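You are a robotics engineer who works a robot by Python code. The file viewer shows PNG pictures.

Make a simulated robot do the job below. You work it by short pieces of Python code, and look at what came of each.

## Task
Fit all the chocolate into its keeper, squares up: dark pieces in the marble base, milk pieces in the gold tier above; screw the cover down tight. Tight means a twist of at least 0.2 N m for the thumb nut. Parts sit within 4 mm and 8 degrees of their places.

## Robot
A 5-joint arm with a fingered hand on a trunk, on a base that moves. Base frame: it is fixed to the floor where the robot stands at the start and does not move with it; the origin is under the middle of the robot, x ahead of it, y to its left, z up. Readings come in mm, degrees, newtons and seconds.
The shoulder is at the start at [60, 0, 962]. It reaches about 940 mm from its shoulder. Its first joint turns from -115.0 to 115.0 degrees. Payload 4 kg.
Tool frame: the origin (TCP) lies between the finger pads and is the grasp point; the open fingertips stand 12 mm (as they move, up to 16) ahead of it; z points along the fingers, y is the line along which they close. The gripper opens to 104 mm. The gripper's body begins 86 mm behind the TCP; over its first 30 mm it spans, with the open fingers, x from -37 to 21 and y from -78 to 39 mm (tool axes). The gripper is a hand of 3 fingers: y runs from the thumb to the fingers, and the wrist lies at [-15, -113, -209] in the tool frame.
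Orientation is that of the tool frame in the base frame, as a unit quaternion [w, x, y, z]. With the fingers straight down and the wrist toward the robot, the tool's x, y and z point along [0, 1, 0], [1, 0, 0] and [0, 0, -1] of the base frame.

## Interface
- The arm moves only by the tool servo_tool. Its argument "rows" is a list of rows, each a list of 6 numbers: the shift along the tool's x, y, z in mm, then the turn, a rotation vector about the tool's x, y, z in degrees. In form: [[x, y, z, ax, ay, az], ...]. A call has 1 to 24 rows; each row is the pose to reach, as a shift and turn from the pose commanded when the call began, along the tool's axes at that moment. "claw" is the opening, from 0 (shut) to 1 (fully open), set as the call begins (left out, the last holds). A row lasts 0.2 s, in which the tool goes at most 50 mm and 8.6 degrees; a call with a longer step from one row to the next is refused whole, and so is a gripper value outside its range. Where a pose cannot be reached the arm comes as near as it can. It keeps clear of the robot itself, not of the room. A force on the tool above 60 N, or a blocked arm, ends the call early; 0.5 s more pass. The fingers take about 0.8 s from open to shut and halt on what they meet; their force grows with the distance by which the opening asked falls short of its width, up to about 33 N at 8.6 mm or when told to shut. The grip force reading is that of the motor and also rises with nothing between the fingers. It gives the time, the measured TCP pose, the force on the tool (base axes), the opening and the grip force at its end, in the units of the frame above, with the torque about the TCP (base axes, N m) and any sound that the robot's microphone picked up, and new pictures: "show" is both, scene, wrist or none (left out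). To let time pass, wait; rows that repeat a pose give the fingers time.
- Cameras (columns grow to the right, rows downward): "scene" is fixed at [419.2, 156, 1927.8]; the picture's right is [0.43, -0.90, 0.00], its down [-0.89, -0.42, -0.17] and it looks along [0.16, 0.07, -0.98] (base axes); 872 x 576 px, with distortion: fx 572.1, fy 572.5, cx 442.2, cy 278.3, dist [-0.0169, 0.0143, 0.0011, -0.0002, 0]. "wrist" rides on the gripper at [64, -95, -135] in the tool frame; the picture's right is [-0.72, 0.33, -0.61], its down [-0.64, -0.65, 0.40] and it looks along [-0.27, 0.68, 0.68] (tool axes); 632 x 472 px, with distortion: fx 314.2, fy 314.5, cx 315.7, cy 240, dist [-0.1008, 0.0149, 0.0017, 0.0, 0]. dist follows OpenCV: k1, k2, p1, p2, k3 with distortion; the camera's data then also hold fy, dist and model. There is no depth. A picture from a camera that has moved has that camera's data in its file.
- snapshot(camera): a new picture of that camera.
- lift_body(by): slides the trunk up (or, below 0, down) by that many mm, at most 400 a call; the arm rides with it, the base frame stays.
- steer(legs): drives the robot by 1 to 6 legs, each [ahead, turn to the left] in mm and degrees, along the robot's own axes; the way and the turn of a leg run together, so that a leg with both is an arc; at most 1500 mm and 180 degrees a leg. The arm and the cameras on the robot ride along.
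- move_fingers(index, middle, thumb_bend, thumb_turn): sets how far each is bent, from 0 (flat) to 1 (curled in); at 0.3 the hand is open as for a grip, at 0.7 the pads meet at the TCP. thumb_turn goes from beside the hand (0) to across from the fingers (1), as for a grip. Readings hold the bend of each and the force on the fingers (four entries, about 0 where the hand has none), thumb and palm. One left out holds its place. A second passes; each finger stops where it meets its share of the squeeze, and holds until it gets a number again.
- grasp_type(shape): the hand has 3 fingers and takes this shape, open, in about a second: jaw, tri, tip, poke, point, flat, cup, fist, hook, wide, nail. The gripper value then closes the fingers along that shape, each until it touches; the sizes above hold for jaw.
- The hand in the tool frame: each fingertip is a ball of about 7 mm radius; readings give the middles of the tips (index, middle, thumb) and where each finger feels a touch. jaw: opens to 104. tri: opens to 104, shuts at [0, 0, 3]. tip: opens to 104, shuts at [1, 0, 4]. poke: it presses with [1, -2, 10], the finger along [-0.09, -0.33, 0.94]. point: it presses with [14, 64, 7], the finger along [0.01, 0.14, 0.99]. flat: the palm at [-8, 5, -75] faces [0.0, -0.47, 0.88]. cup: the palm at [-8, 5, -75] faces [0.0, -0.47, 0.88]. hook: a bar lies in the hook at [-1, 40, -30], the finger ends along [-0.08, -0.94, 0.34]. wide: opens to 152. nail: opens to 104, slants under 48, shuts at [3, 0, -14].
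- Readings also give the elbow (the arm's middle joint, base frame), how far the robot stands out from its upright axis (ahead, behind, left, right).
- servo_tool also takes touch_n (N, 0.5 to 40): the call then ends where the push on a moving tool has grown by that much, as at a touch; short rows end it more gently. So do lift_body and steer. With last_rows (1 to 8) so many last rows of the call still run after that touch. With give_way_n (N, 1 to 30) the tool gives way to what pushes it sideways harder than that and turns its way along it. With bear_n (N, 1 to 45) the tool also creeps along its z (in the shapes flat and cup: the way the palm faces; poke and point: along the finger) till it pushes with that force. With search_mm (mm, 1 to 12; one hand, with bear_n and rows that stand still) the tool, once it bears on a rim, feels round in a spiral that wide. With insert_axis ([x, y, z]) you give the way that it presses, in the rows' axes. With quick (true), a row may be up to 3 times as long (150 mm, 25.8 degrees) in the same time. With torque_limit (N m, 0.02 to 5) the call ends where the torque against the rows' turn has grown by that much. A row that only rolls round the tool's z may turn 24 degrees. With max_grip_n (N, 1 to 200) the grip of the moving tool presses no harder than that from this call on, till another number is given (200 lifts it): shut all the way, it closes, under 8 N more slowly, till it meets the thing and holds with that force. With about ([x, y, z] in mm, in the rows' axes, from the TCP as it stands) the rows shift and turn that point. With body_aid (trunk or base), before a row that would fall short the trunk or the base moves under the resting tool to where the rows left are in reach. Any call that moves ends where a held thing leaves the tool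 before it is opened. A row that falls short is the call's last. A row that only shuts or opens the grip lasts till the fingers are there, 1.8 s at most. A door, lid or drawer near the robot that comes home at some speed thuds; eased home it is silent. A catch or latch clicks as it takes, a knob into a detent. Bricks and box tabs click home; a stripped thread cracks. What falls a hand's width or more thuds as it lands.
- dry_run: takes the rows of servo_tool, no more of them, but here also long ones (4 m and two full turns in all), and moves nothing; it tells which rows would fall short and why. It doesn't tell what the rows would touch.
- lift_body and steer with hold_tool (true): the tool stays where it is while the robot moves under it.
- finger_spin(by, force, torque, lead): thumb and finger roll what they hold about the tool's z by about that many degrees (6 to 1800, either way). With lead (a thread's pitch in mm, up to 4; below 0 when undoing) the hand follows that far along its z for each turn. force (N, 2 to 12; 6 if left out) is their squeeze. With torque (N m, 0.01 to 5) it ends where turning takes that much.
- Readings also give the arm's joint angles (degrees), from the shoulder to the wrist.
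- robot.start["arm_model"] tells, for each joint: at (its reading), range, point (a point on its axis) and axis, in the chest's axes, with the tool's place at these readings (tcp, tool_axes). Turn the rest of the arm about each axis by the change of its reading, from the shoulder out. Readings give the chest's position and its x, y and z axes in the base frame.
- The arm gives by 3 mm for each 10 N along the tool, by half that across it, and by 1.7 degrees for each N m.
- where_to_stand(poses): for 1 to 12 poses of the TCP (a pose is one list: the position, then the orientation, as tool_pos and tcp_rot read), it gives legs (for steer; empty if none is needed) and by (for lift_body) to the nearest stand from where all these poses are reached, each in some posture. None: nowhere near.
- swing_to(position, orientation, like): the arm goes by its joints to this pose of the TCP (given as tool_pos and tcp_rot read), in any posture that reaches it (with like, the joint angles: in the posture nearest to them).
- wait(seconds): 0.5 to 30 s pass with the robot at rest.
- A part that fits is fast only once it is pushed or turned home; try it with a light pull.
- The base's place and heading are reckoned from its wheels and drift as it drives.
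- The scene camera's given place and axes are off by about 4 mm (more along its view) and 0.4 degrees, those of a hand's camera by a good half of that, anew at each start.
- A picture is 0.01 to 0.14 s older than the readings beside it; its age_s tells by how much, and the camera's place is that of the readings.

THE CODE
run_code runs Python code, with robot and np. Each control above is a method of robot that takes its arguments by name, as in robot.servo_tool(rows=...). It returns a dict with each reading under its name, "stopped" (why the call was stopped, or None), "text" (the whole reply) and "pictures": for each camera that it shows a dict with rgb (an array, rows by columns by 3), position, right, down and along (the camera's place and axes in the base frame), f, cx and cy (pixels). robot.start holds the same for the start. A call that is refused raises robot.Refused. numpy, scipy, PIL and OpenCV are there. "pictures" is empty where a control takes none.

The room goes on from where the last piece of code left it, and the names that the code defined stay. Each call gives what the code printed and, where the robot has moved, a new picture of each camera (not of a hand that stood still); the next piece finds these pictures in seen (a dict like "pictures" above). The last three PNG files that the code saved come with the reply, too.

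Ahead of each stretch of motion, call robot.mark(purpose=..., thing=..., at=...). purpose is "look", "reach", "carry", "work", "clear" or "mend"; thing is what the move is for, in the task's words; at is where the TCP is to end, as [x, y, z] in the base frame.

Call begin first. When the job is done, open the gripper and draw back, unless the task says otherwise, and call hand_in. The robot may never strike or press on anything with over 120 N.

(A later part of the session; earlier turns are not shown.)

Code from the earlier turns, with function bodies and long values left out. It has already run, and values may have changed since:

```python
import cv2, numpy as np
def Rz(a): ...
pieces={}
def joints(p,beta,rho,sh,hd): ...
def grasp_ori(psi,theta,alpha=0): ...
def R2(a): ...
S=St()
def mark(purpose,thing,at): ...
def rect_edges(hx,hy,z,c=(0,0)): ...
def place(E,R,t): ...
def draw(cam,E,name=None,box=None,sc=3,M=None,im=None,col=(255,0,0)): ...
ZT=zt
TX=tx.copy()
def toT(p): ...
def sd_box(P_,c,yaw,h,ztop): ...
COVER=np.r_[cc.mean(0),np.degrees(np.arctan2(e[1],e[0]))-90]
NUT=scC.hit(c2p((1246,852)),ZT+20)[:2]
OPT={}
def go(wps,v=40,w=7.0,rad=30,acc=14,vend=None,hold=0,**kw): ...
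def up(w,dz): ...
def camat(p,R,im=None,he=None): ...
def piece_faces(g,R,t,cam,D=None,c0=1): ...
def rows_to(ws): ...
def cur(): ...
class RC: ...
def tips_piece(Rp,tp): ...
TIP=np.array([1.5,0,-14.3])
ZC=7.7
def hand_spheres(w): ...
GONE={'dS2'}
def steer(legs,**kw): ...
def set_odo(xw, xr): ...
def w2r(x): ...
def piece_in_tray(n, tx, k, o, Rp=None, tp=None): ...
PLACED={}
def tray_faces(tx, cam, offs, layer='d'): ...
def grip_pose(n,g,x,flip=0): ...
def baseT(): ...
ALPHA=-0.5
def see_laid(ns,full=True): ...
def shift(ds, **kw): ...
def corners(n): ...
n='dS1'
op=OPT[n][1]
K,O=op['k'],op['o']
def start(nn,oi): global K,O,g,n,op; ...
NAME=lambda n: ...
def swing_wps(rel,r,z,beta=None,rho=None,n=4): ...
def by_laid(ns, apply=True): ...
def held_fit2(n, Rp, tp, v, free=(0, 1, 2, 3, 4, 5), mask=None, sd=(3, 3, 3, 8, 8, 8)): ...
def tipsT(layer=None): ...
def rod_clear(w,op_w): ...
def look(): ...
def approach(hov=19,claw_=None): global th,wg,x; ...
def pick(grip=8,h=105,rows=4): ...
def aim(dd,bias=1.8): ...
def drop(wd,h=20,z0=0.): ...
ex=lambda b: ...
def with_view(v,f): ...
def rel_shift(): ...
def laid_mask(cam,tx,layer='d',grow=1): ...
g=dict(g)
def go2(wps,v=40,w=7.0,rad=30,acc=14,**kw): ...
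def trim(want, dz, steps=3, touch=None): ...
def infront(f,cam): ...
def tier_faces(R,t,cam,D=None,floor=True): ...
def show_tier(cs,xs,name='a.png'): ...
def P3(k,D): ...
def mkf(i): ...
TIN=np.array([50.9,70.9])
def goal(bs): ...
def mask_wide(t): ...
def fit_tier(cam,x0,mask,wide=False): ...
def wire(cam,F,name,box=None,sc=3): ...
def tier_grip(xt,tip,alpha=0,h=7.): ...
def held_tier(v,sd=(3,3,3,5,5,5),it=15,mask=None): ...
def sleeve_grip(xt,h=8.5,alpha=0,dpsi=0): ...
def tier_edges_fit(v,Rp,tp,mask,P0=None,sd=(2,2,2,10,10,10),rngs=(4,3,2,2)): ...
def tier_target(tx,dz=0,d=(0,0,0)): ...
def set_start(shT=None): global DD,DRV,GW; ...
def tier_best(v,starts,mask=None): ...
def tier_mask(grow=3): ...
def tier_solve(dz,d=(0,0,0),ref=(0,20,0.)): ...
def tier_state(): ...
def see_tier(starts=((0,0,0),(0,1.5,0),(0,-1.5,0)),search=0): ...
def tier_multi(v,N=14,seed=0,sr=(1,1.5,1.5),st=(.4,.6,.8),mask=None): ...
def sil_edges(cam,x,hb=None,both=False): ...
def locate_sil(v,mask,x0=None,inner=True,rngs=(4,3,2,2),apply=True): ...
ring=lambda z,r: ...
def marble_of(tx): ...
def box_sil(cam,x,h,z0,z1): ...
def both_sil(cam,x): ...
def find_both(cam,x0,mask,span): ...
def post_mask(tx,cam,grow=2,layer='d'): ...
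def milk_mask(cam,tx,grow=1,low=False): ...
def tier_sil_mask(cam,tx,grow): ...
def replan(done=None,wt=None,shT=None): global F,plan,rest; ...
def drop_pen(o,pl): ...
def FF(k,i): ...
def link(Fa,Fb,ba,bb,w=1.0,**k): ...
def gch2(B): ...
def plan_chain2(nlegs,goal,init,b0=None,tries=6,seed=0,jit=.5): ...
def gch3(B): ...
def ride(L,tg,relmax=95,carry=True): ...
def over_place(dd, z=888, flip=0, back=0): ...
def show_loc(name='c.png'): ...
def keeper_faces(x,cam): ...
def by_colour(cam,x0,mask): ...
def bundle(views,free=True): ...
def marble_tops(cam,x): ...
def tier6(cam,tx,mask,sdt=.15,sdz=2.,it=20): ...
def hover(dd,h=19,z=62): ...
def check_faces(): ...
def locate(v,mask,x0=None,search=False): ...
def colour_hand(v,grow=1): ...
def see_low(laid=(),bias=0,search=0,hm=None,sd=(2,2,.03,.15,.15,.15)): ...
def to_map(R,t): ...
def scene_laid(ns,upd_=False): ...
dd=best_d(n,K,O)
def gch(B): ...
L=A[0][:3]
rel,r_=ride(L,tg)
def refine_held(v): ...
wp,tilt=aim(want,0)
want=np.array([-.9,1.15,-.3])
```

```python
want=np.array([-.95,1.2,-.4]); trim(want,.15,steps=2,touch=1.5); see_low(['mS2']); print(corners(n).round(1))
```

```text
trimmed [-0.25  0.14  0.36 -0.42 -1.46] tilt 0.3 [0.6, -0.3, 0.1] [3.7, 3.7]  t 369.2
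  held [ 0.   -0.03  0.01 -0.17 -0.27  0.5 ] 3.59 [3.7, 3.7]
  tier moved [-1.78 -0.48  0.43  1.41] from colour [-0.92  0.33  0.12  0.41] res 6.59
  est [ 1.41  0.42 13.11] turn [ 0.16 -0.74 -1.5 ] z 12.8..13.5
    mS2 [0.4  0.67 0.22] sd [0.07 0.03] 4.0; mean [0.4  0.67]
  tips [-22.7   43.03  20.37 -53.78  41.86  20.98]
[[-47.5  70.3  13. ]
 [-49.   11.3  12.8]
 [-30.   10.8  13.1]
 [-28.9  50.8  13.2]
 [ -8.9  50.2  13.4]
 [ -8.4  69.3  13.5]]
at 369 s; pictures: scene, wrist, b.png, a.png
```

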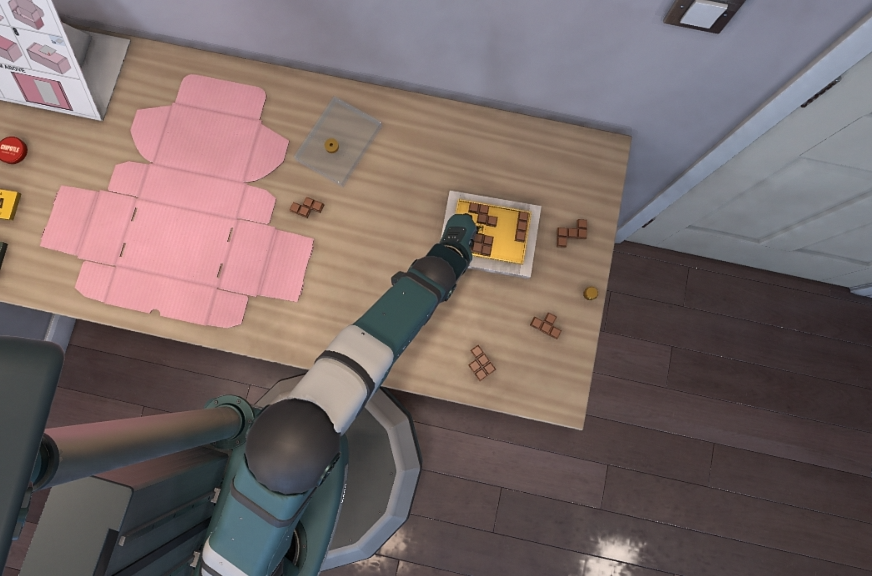

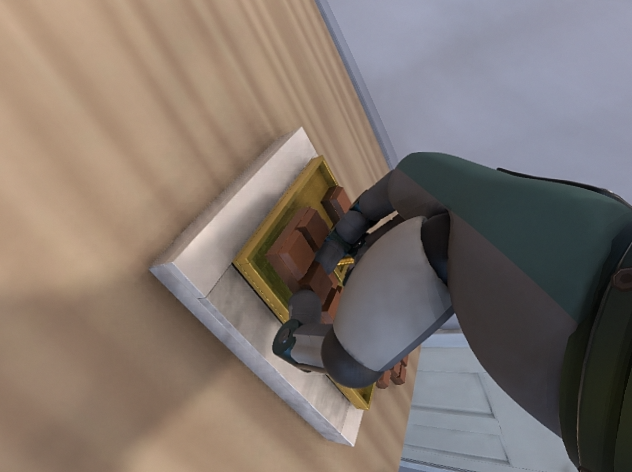

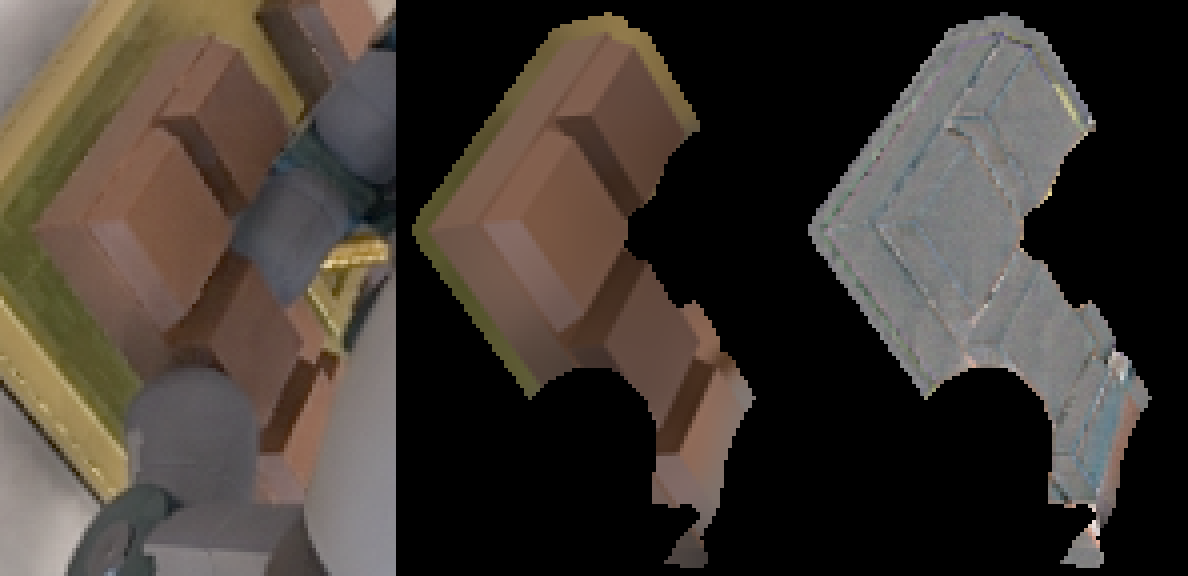

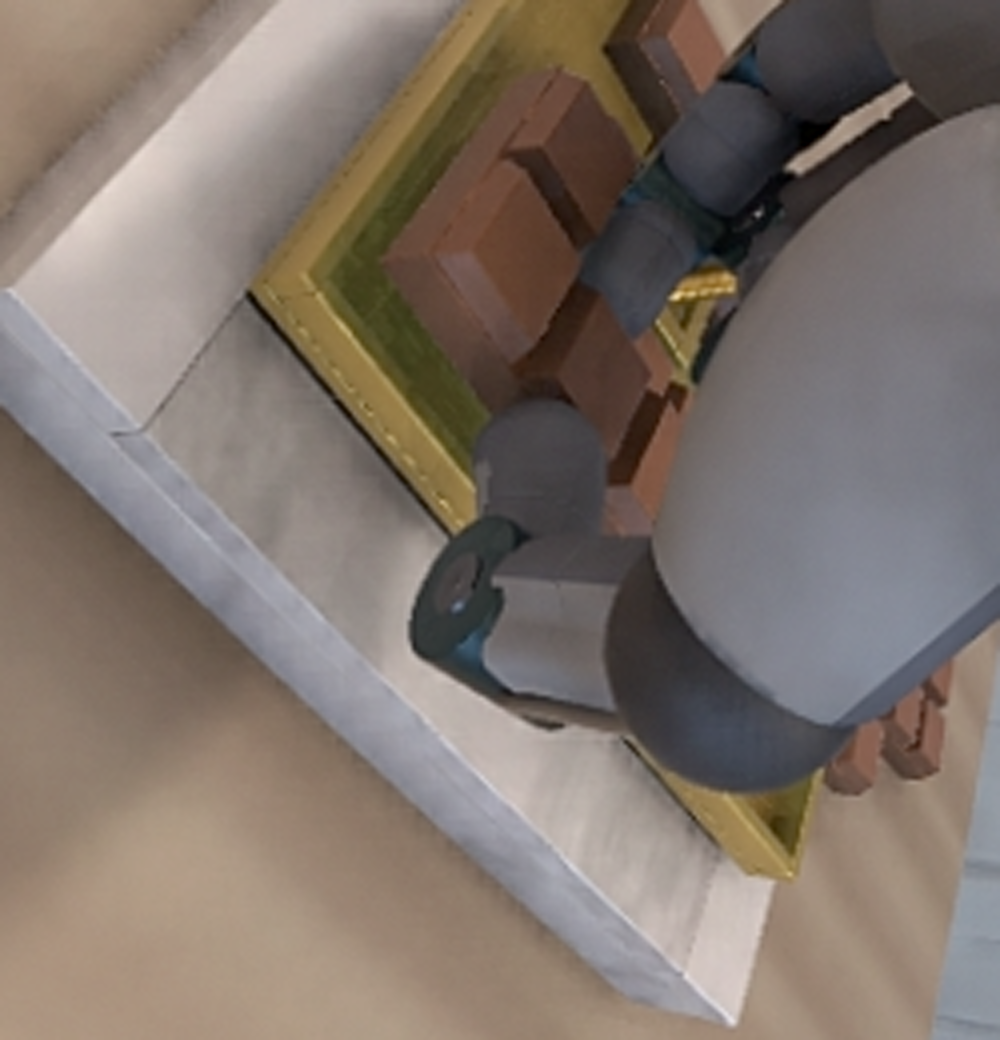

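```python
def locate(v,mask,x0=None,search=False,multi=None):
    cam=camat(S.p,S.R,v.im); x0=w2r(TX[:4]) if x0 is None else x0[:4]; xp=x0.copy()
    if search: x0=find_both(cam,x0,mask,search)
    xc=by_colour(cam,x0,mask); multi=(S.p[2]<865) if multi is None else multi; st=[xc]
    if multi: st+=[xc+np.r_[R2(xc[2])@e,0,0] for e in ((1,0),(-1,0),(0,1),(0,-1))]
    out=[tier6(cam,np.r_[s_,TX[4:]],mask,.01,it=10)[0] for s_ in st]
    if multi:
        f=lambda x,cc:tier_faces(Rz(x[2]),np.r_[x[:2],x[3]+5.3],cc); T=RC(cam,f,xc,mask=mask&milk_mask(cam,np.r_[xc,TX[4:]],1,True),m=4,ss=4); cs=[]
        for o in out: T.w[:]=1; T.res(o[:4]); cs.append(np.log1p((T.e**2).sum(1)*T.norm**2/200).mean())
        print('   starts',[(round(float(c),3),np.r_[(o[:2]-xc[:2])@R2(xc[2]),o[2:4]-xc[2:]].round(1).tolist()) for c,o in zip(cs,out)]); tx=out[int(np.argmin(cs))]
    else: tx=out[0]
    S.cam0=cam; S.M=[]; Em,Et=both_sil(cam,tx); S.E=place(Em+Et+rect_edges(9.45,9.45,20.3,(0,20))+rect_edges(TIN[0],TIN[1],15.3),Rz(tx[2]),np.r_[tx[:2],tx[3]])
    print('  tier moved',tx[:4]-w2r(TX[:4]),'from colour',tx[:4]-xc); set_odo(TX,tx); S.tx=tx; return tx,cam
v=S.v; tx,S.c2=locate(v,S.m); print(piece_in_tray(n,tx,K,O),tipsT().ravel()); by_laid(['mS2'])
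def show_near(box=(215,170,385,340),name='a.png',sc=6):
    cam=S.cam0; o=wire(cam,tier_faces(Rz(S.tx[2]),np.r_[S.tx[:2],S.tx[3]+5.3],cam,floor=False),None,box,sc)
    o=draw(cam,[(f[i],f[(i+1)%len(f)]) for f,k in tray_faces(S.tx,cam,PLACED,'m') if k==6 for i in range(len(f))],None,box,sc,im=o,col=(0,160,255))
    F_=piece_faces(pieces[n]['g'],S.R@S.Rp,S.p+S.R@S.tp,cam); draw(cam,[(f[i],f[(i+1)%len(f)]) for f,k in F_ if k==6 or 2<=k<=5 for i in range(len(f))],name,box,sc,im=o,col=(0,255,0))
show_near()
```

```text
starts [(0.541, [-0.8, 0.6, 0.1, 0.4]), (0.46, [1.1, 0.1, -0.1, -0.3]), (0.536, [-0.7, 0.6, 0.1, 0.4]), (0.541, [-0.4, 0.4, 0.2, 0.1]), (0.542, [-0.4, 0.5, 0.2, 0.2])]
  tier moved [ 1.92  0.2  -0.21 -0.66] from colour [ 0.99  0.49 -0.09 -0.26]
(array([-0.63,  0.73, 13.77]), array([ 0.17, -0.74, -1.29]), (np.float64(13.481428316687698), np.float64(14.16046639514525))) [-24.73  43.38  21.03 -55.81  42.09  21.64]
    mS2 [-0.64  0.78  0.07] sd [0.07 0.03] 3.9; mean [-0.64  0.78]
at 369 s; pictures: a.png
```

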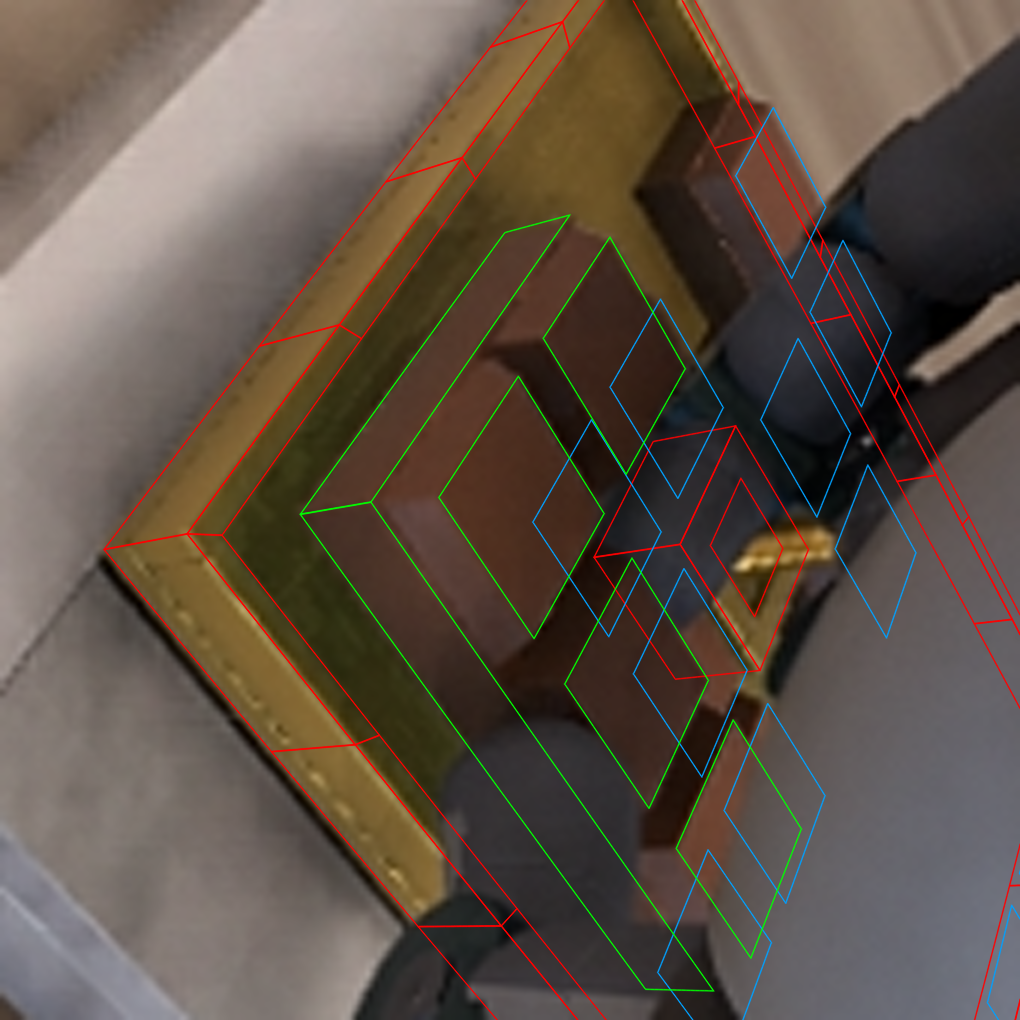

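```python
R_,t_=S.Rp.copy(),S.tp.copy()
for i in range(3): a=held_fit2(n,S.Rp,S.tp,v,mask=colour_hand(v),sd=(2,2,.1,1,1,3)); S.Rp,S.tp=a[:2]; print(a[2],'%.2f'%a[4],piece_in_tray(n,S.tx,K,O)[:2])
print(corners(n).round(1)); print(S.r['fingertips'])
```

```text
[-0.02 -0.01  0.1  -0.04 -0.33  0.37] 3.58 (array([-0.54,  0.59, 13.7 ]), array([-0.16, -0.91, -1.62]))
[ 0.01  0.03  0.14  0.07 -0.1   0.07] 3.57 (array([-0.43,  0.49, 13.63]), array([-0.27, -0.87, -1.71]))
[-0.   -0.04 -0.05  0.05  0.11 -0.02] 3.59 (array([-0.49,  0.54, 13.63]), array([-0.16, -0.81, -1.71]))
[[-49.3  70.5  13.4]
 [-51.   11.5  13.5]
 [-32.   10.9  13.8]
 [-30.8  50.9  13.7]
 [-10.8  50.3  14. ]
 [-10.2  69.3  13.9]]
[[3.5, 15.2, -14.2], [-8.2, -4.0, -56.4], [2.7, -15.9, -14.1]]
at 369 s; pictures: none, as the robot has not moved
```

```python
want=np.array([-.9,1.15,-.35]); trim(want,-.7,steps=2,touch=1.5); see_low(['mS2'],sd=(2,2,.03,.5,.5,2)); print(corners(n).round(1))
```

```text
trimmed [-0.39  0.35 -0.48 -0.82 -1.62] tilt -0.9 [-0.5, 0.1, 0.0] [3.7, 3.6]  t 369.8
  held [ 0.    0.    0.02  0.03 -0.   -0.07] 3.55 [3.7, 3.6]
   starts [(0.578, [-0.3, 0.5, 0.3, 0.2]), (0.485, [1.2, 0.1, -0.1, -0.2]), (0.576, [-0.6, 0.4, 0.1, 0.1]), (0.576, [-0.1, 0.4, 0.3, 0.0]), (0.578, [-0.4, 0.6, 0.3, 0.3])]
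  tier moved [-0.28  1.06 -0.13 -0.93] from colour [ 1.06  0.52 -0.06 -0.17]
  est [-1.57  2.08 12.88] turn [-0.49  0.65 -0.3 ] z 12.4..13.3
    mS2 [-0.53  0.8   0.46] sd [0.05 0.03] 3.9; mean [-0.53  0.8 ]
  tips [-25.59  45.22  20.03 -56.6   43.21  21.42]
[[-51.   71.7  12.8]
 [-51.3  12.6  13.3]
 [-32.2  12.5  13.1]
 [-32.   52.5  12.8]
 [-12.   52.4  12.6]
 [-11.9  71.5  12.4]]
at 370 s; pictures: scene, wrist, b.png, a.png
```

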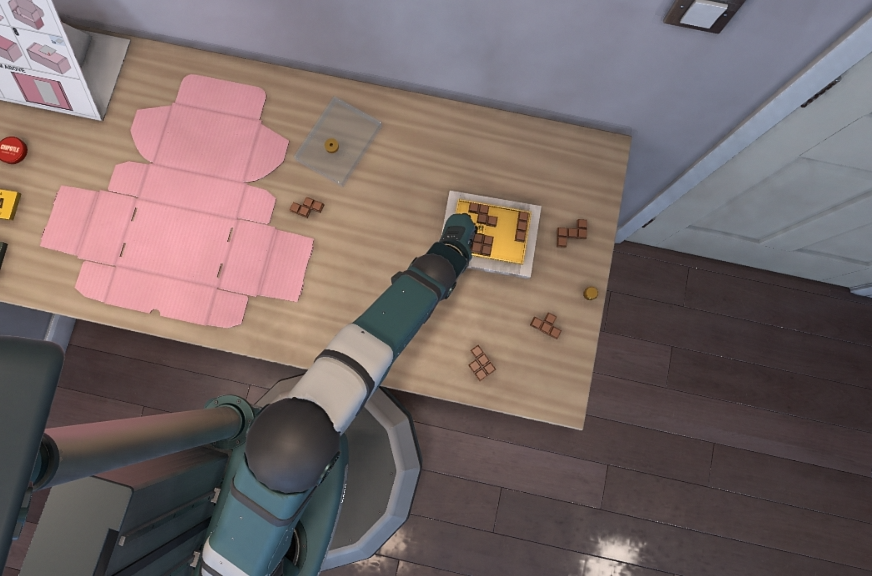

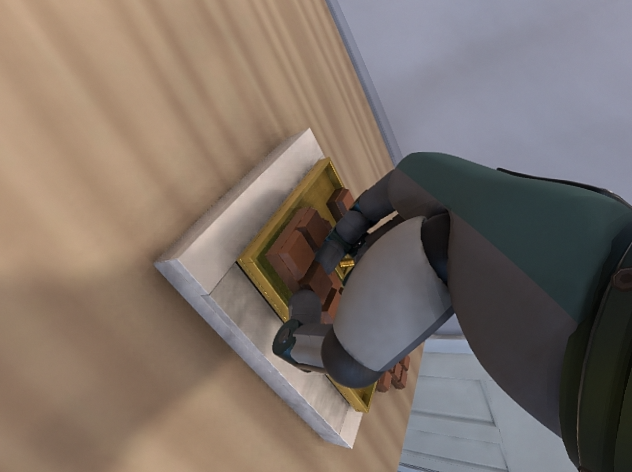

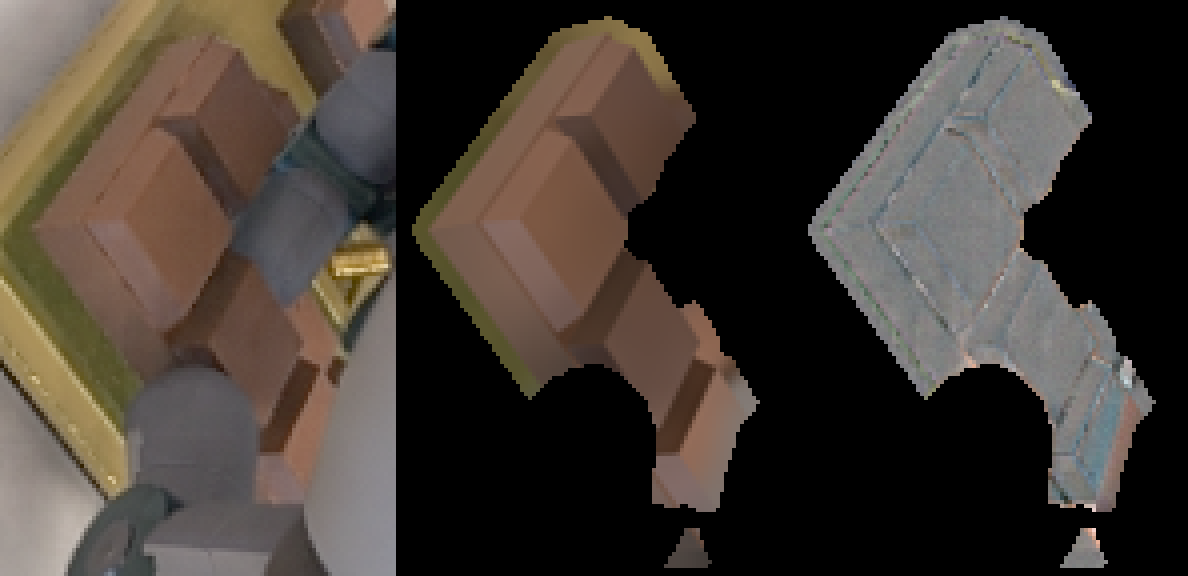

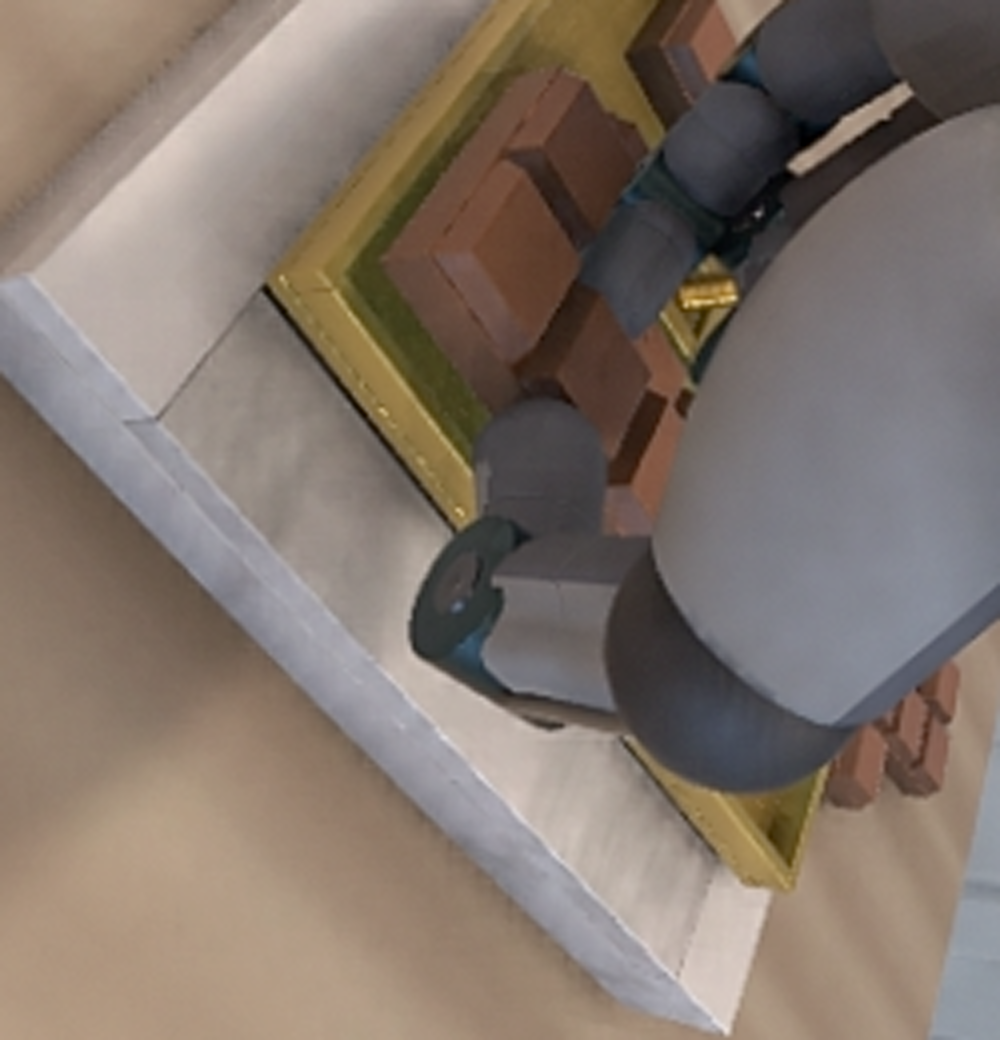

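```python
shift([(.35,-.45,0),(.45,-.6,0)]); see_low(sd=(2,2,.03,.5,.5,2))
```

```text
shifted [-0.7, 0.1, 0.0] [3.6, 3.6]  t 370.3
  held [ 0.    0.01  0.01 -0.03 -0.02  0.06] 3.54 [3.6, 3.6]
   starts [(0.453, [0.9, 0.2, -0.2, 0.0]), (0.447, [0.8, 0.2, -0.2, 0.1]), (0.567, [-0.7, 0.5, 0.0, 0.4]), (0.449, [0.9, 0.2, -0.2, 0.1]), (0.567, [-0.2, 0.4, 0.2, 0.1])]
  tier moved [-0.27  0.05 -0.12  0.28] from colour [ 0.74  0.44 -0.2   0.05]
  est [-1.33  1.83 12.7 ] turn [-0.53  0.45 -0.2 ] z 12.3..13.1
  tips [-25.39  45.02  19.89 -56.4   42.93  21.19]
at 370 s; pictures: scene, wrist, b.png, a.png
```

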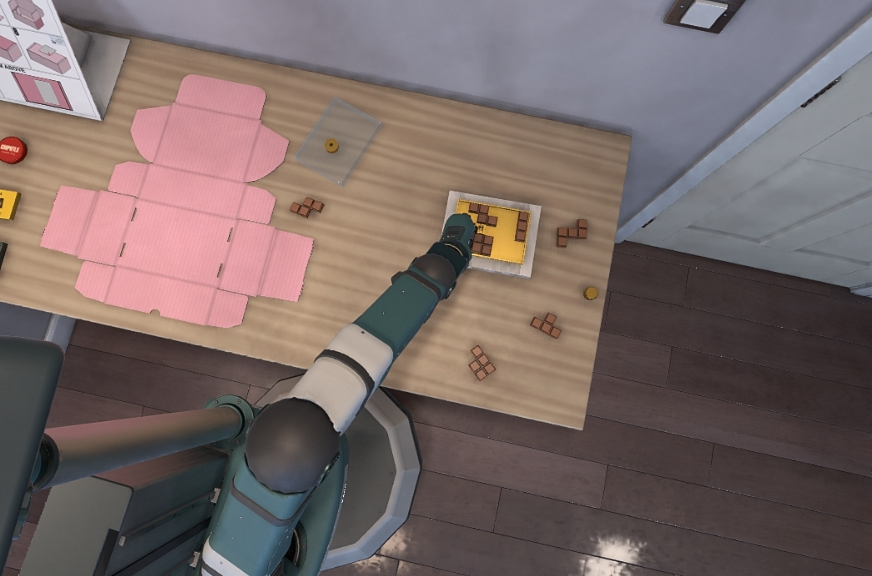

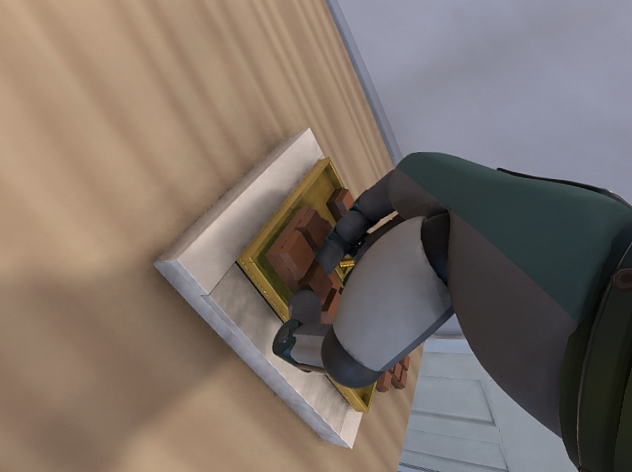

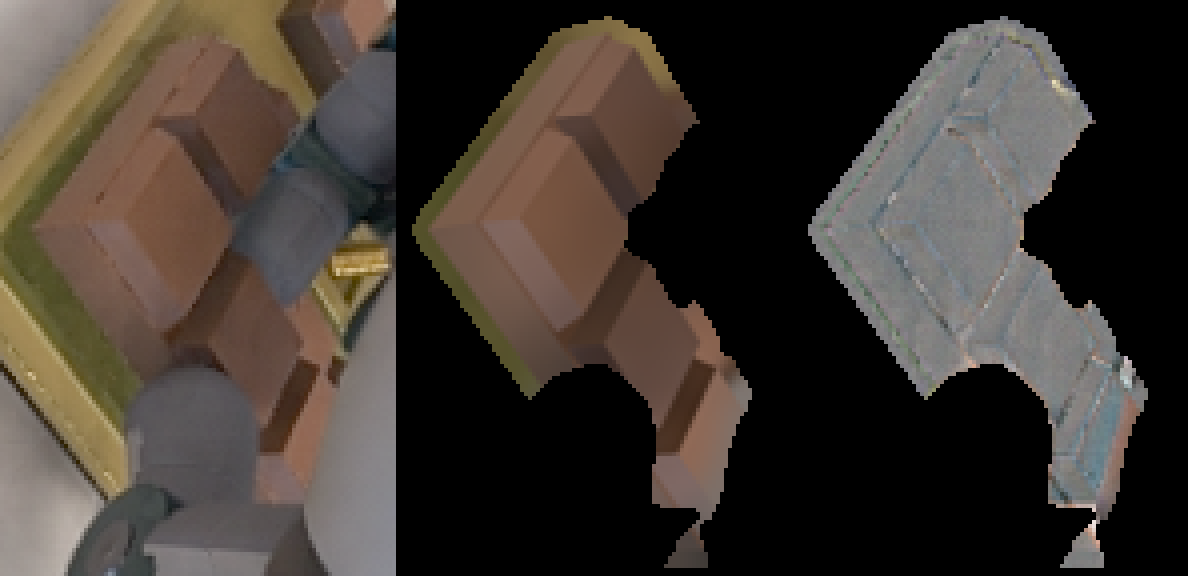

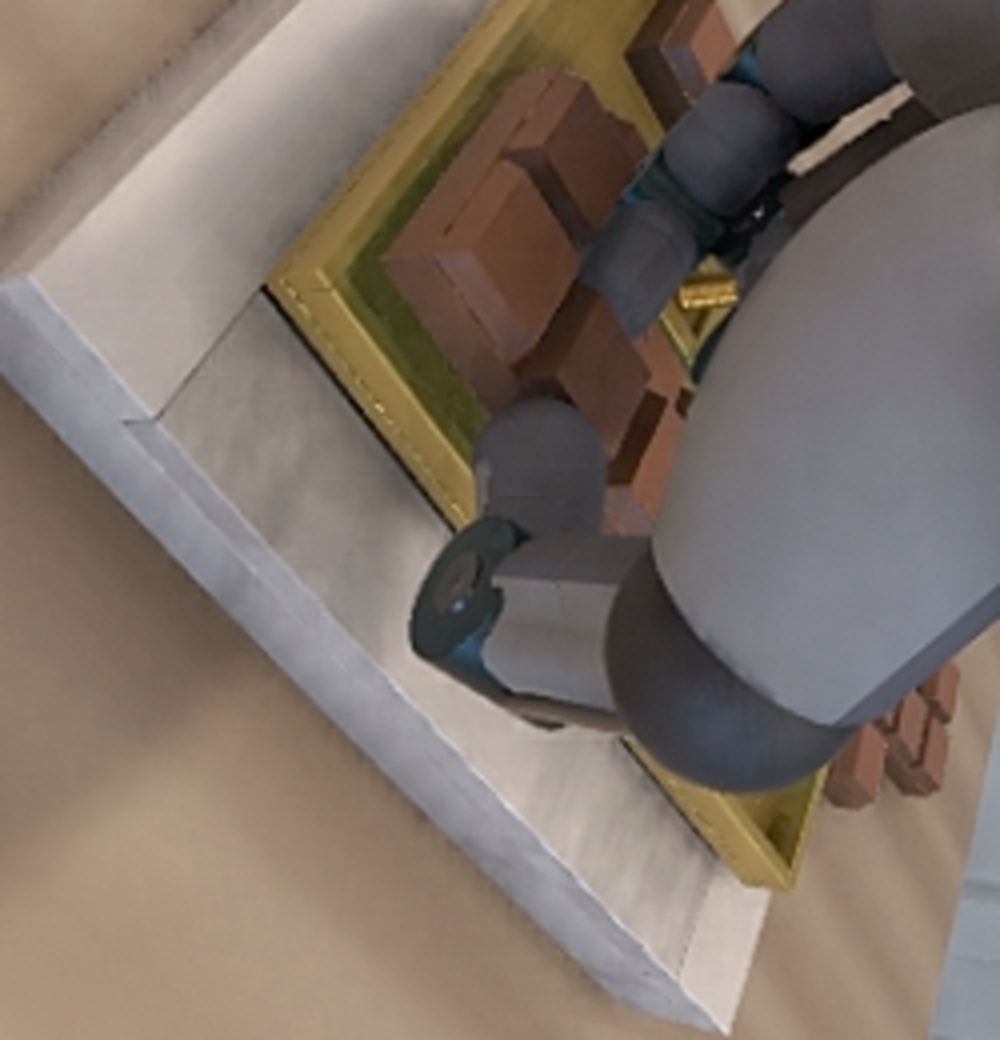

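```python
shift([(.3,-.5,0)]); mark('clear',NAME(n),up(cur(),48)); drop(22,h=48); PLACED[n]=(K,O,dd); GONE.add(n); see_laid([n,'mZ2'])
```

```text
shifted [-0.8, -0.5, -0.7] [3.7, 3.6]  t 370.8
t 373.4 p [656.9, 242.6, 889.9] az -3.8 b 39.2 rho -31.8 oop 0.12 F [-0.6, 0.6, 0.8] w 22.3 ff 0.2 stop None base [18.9, 347.6, -75.9] ch [21.9, 347.1, 1042.3]
  tier moved [ 0.78 -0.37  0.23 -0.12] from colour [ 0.55  0.2   0.15 -0.77]
  mL flat [ 0.63  0.76 -0.29] 5.04 free [-0.92  2.23 -0.08  2.4   0.55 -0.1 ] 5.03 sd [0.01 0.01 0.03]
  mZ2 flat [ 0.33  1.17 -0.27] 4.34 free [-0.77  2.27 -0.27  1.55  0.2  -0.38] 4.28 sd [0.01 0.01 0.04]
at 373 s; pictures: scene, wrist, b.png, a.png
```

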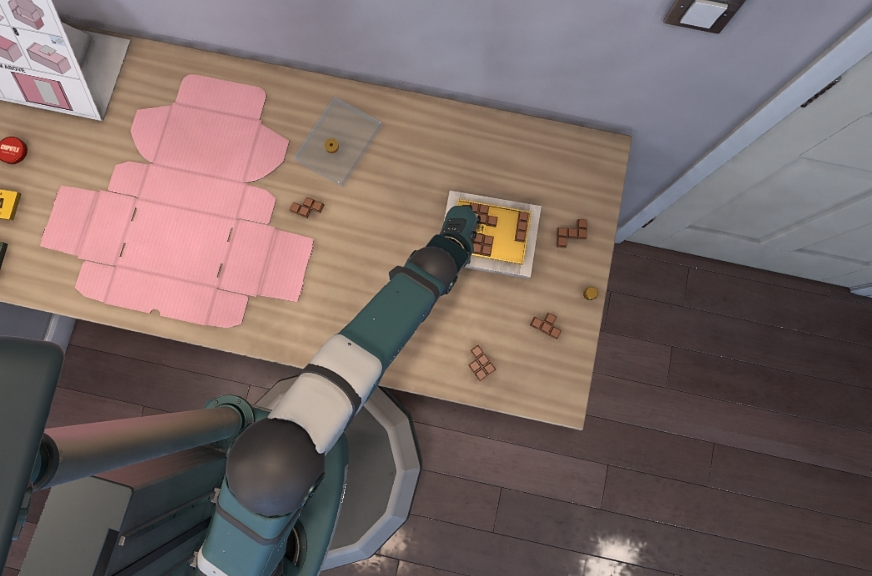

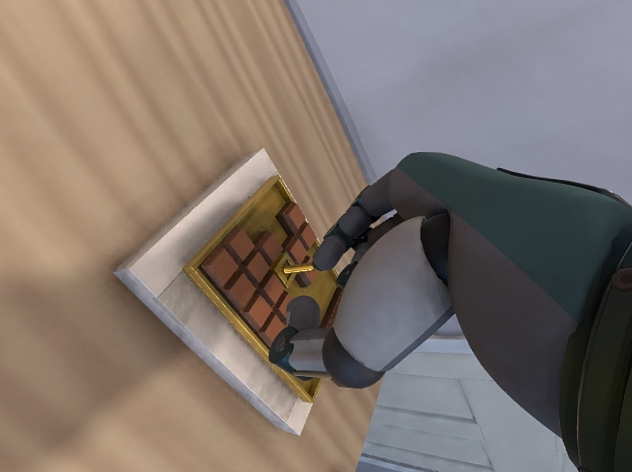

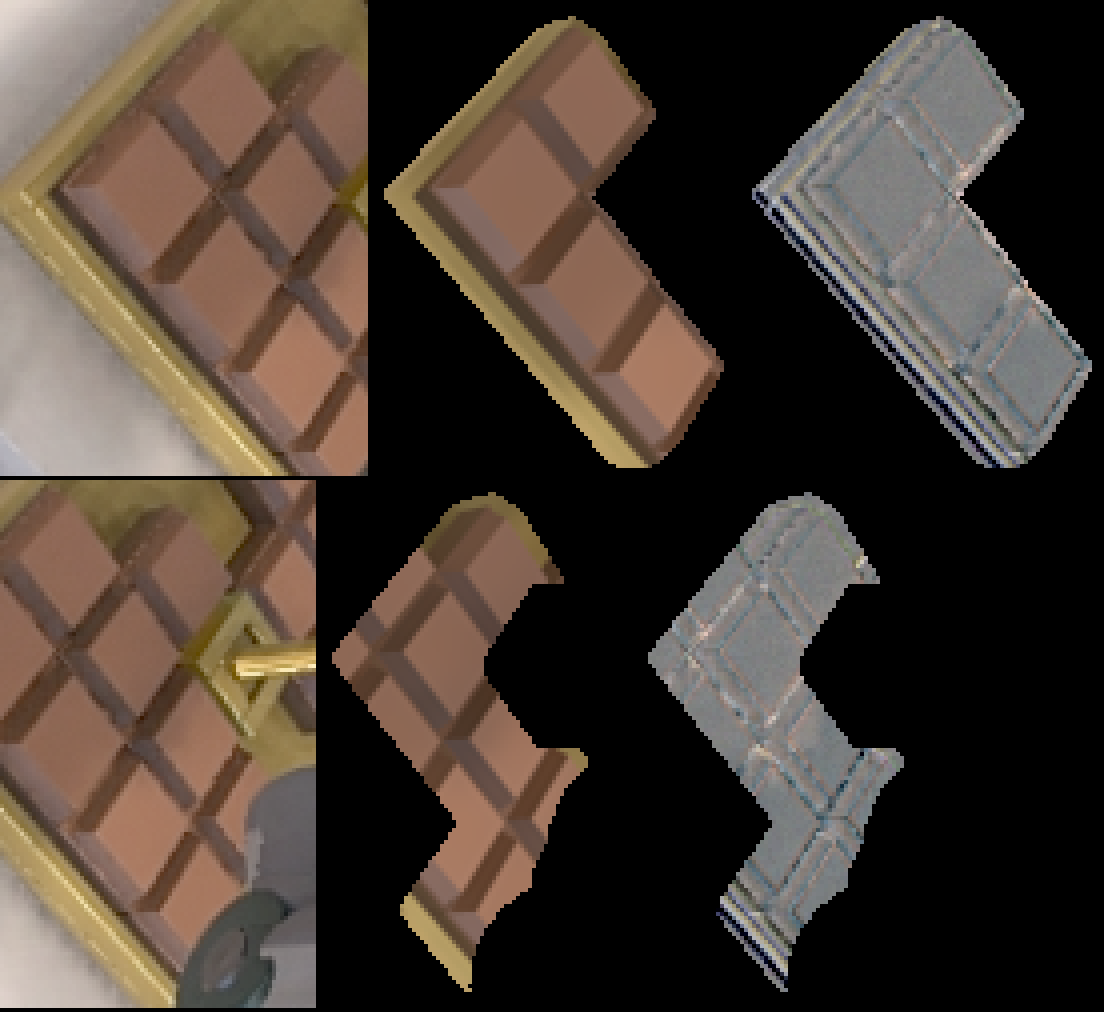

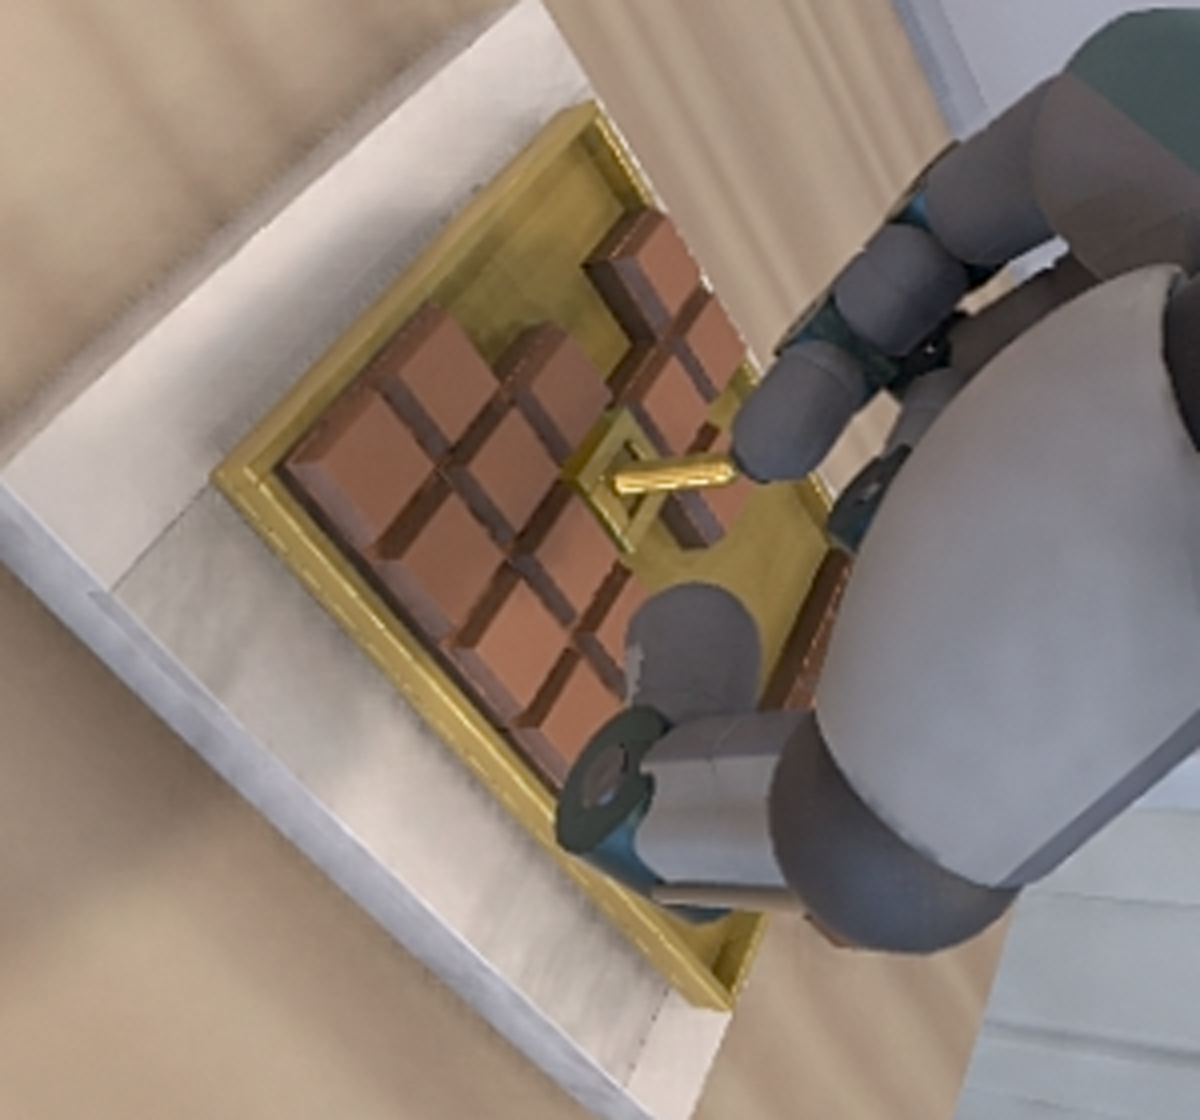

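```python
replan(wt={}); print(baseT()); print(COVER,NUT,toT(COVER[:2]),toT(NUT[:2]))
```

```text
cost 18.54931
from [124.12 282.45]
mP opt 2 face ps2 0 c2 [ 30. -24.] w 39 off 0 flip 0 0 th 1 pick [124.12 282.45] r 355 place [150. -40.] r 514 clear 16.7 drop 5.8
mZ1 opt 0 face ps2 90 c2 [-20. -20.] w 19 off 0 flip 0 0 th -14 pick [150. -40.] r 526 place [ 540. -670.] r 578 clear 2.6 drop 24.1
mT opt 1 face ps2 0 c2 [20. 41.] w 19 off 14 flip 0 0 th 5 pick [ 540. -670.] r 429 place [150. -70.] r 510 clear 3.4 drop 11.6
mS1 opt 6 corner ps2 -21 c2 [-20. -50.] w 22 off 0 flip 0 0 th -17 pick [150. -70.] r 619 place [150. 410.] r 605 clear 16.5 drop 11.6
[127.33 342.36 -93.07]
[769.86 556.53  85.69] [700.53 -35.39] [876.02 367.4 ] [ 674.24 -193.37]
at 373 s; pictures: none, as the robot has not moved
```

```python
def clear_place(k,oi,th,zs=(11.6,13,20,30,40)):
    o=OPT[k][oi]; R=grasp_ori(o['ps2'],th,ALPHA); out=[]
    for z in zs:
        H=hand_spheres(o['g']['w']+3); P_=(H[:,:3]-TIP)@R.T+np.r_[o['c2t'],ZC+z]; out.append(round(float((sd_box(P_,np.array([0,20.]),0,[2.8,2.8],54-16)-H[:,3]).min()),1))
    return out
for t in (-10,-14,-18,-22): print('Z1',t,clear_place('mZ1',0,t))
for t in (-5,0,5,10): print('T',t,clear_place('mT',1,t))
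start('mP',2); x=w2r(np.r_[pieces[n]['x'],ZT]); wg,th=grip_pose(n,g,x,op['f1']); print(th,joints(wg[:3],wg[3],wg[4],S.sh,S.hd)); t_=robot.dry_run(rows=rows_to([up(wg,90),up(wg,19),up(wg,-3)]))['text']; print(t_[:100]); assert 'every' in t_
approach(); pick(9,h=96); refine_held(S.vheld); scene_laid(['mL','mZ2','mS2','mI'])
```

```text
Z1 -10 [7.9, 9.1, 9.3, 10.1, 14.9]
Z1 -14 [9.6, 9.7, 9.7, 10.4, 15.1]
Z1 -18 [10.1, 10.1, 10.1, 10.8, 15.3]
Z1 -22 [10.4, 10.4, 10.4, 11.1, 15.5]
T -5 [9.5, 9.5, 9.5, 9.6, 12.9]
T 0 [9.4, 9.4, 9.4, 9.4, 12.7]
T 5 [9.2, 9.2, 9.2, 9.3, 12.5]
T 10 [8.2, 8.7, 9.0, 9.1, 12.4]
mP {'c': array([-10., -24.]), 'dir': 0, 'w': 39.0, 'off': np.float64(0.0), 'kind': 'face'} 0 [2 0]
0.8710107064454624 [-52.11  29.07 131.06 -17.64   1.43]
every row is in reach
fingertips at the last pose, as now bent (base frame): [[488.0, 106.0, 804.0],
t 376.2 p [470.6, 110.2, 811.7] az -24.4 b 37.5 rho 0.7 oop 0.27 F [0.2, -0.1, 0.8] w 45.9 ff 0.1 stop None base [18.9, 347.6, -75.9] ch [21.9, 347.0, 1042.3]
  seen mP [-2.52  0.36  0.13  0.97] res 3.3 tips [ 23.42 -25.83  24.81 -37.59 -26.45  25.74]
[ -2.05   2.75 -18.74  -0.03   0.53] 0.7255907200837931
  touch at 2.2 [-0.7, 0.1, 3.6] [0.0, 0.0, 0.0, 0.0, 3.6, 0.0] [None, None, [-1.7, -27.2, -6.2]] 
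  closed 381.0 33.7 9.0 [9.9, 0.0, 0.0, 0.0, 11.7, 0.0] [[0.6, 18.4, -12.7], None, [0.8, -22.6, -11.5]] [-1.14, -0.12, 2.89] None
  moved [-2.12  1.79  0.31  1.02] tips [ 14.61 -23.51   7.06 -34.69 -22.91   7.1 ]
t 382.9 p [470.3, 112.6, 889.7] az -24.1 b 37.8 rho 1.6 oop 0.04 F [0.2, -0.9, -0.6] w 33.5 ff 8.9 stop None base [18.9, 347.6, -75.9] ch [21.9, 347.0, 1042.3]
  held shift [-0.14  0.4   0.24 -0.32 -0.   -0.14] res 3.7 tips [ 15.59 -24.26   7.56 -35.09 -22.71   7.48] [9.3, 9.2] [[0.6, 18.6, -11.7], None, [2.5, -20.0, -12.6]]
  refine [-0.01  0.02 -0.14  0.05 -0.11  0.12] 4.07
  refine [ 0.   -0.02  0.04  0.07  0.08 -0.05] 4.07
  tips [ 15.66 -24.25   7.54 -35.03 -22.77   7.35]
  scene: tier [ 0.08 -0.07 -0.21]
    mL [ 0.92  0.22 -0.3 ] was [ 0.63  0.76 -0.29] 6.8
    mZ2 [ 0.6   0.81 -0.48] was [ 0.33  1.17 -0.27] 5.8
    mS2 [ 0.78 -0.37 -0.15] was [ 0.6  -0.5  -0.15] 5.6
    mI [0.1  0.33 0.76] was [0.1  0.42 0.7 ] 6.0
at 383 s; pictures: scene, wrist, b.png, c.png
```

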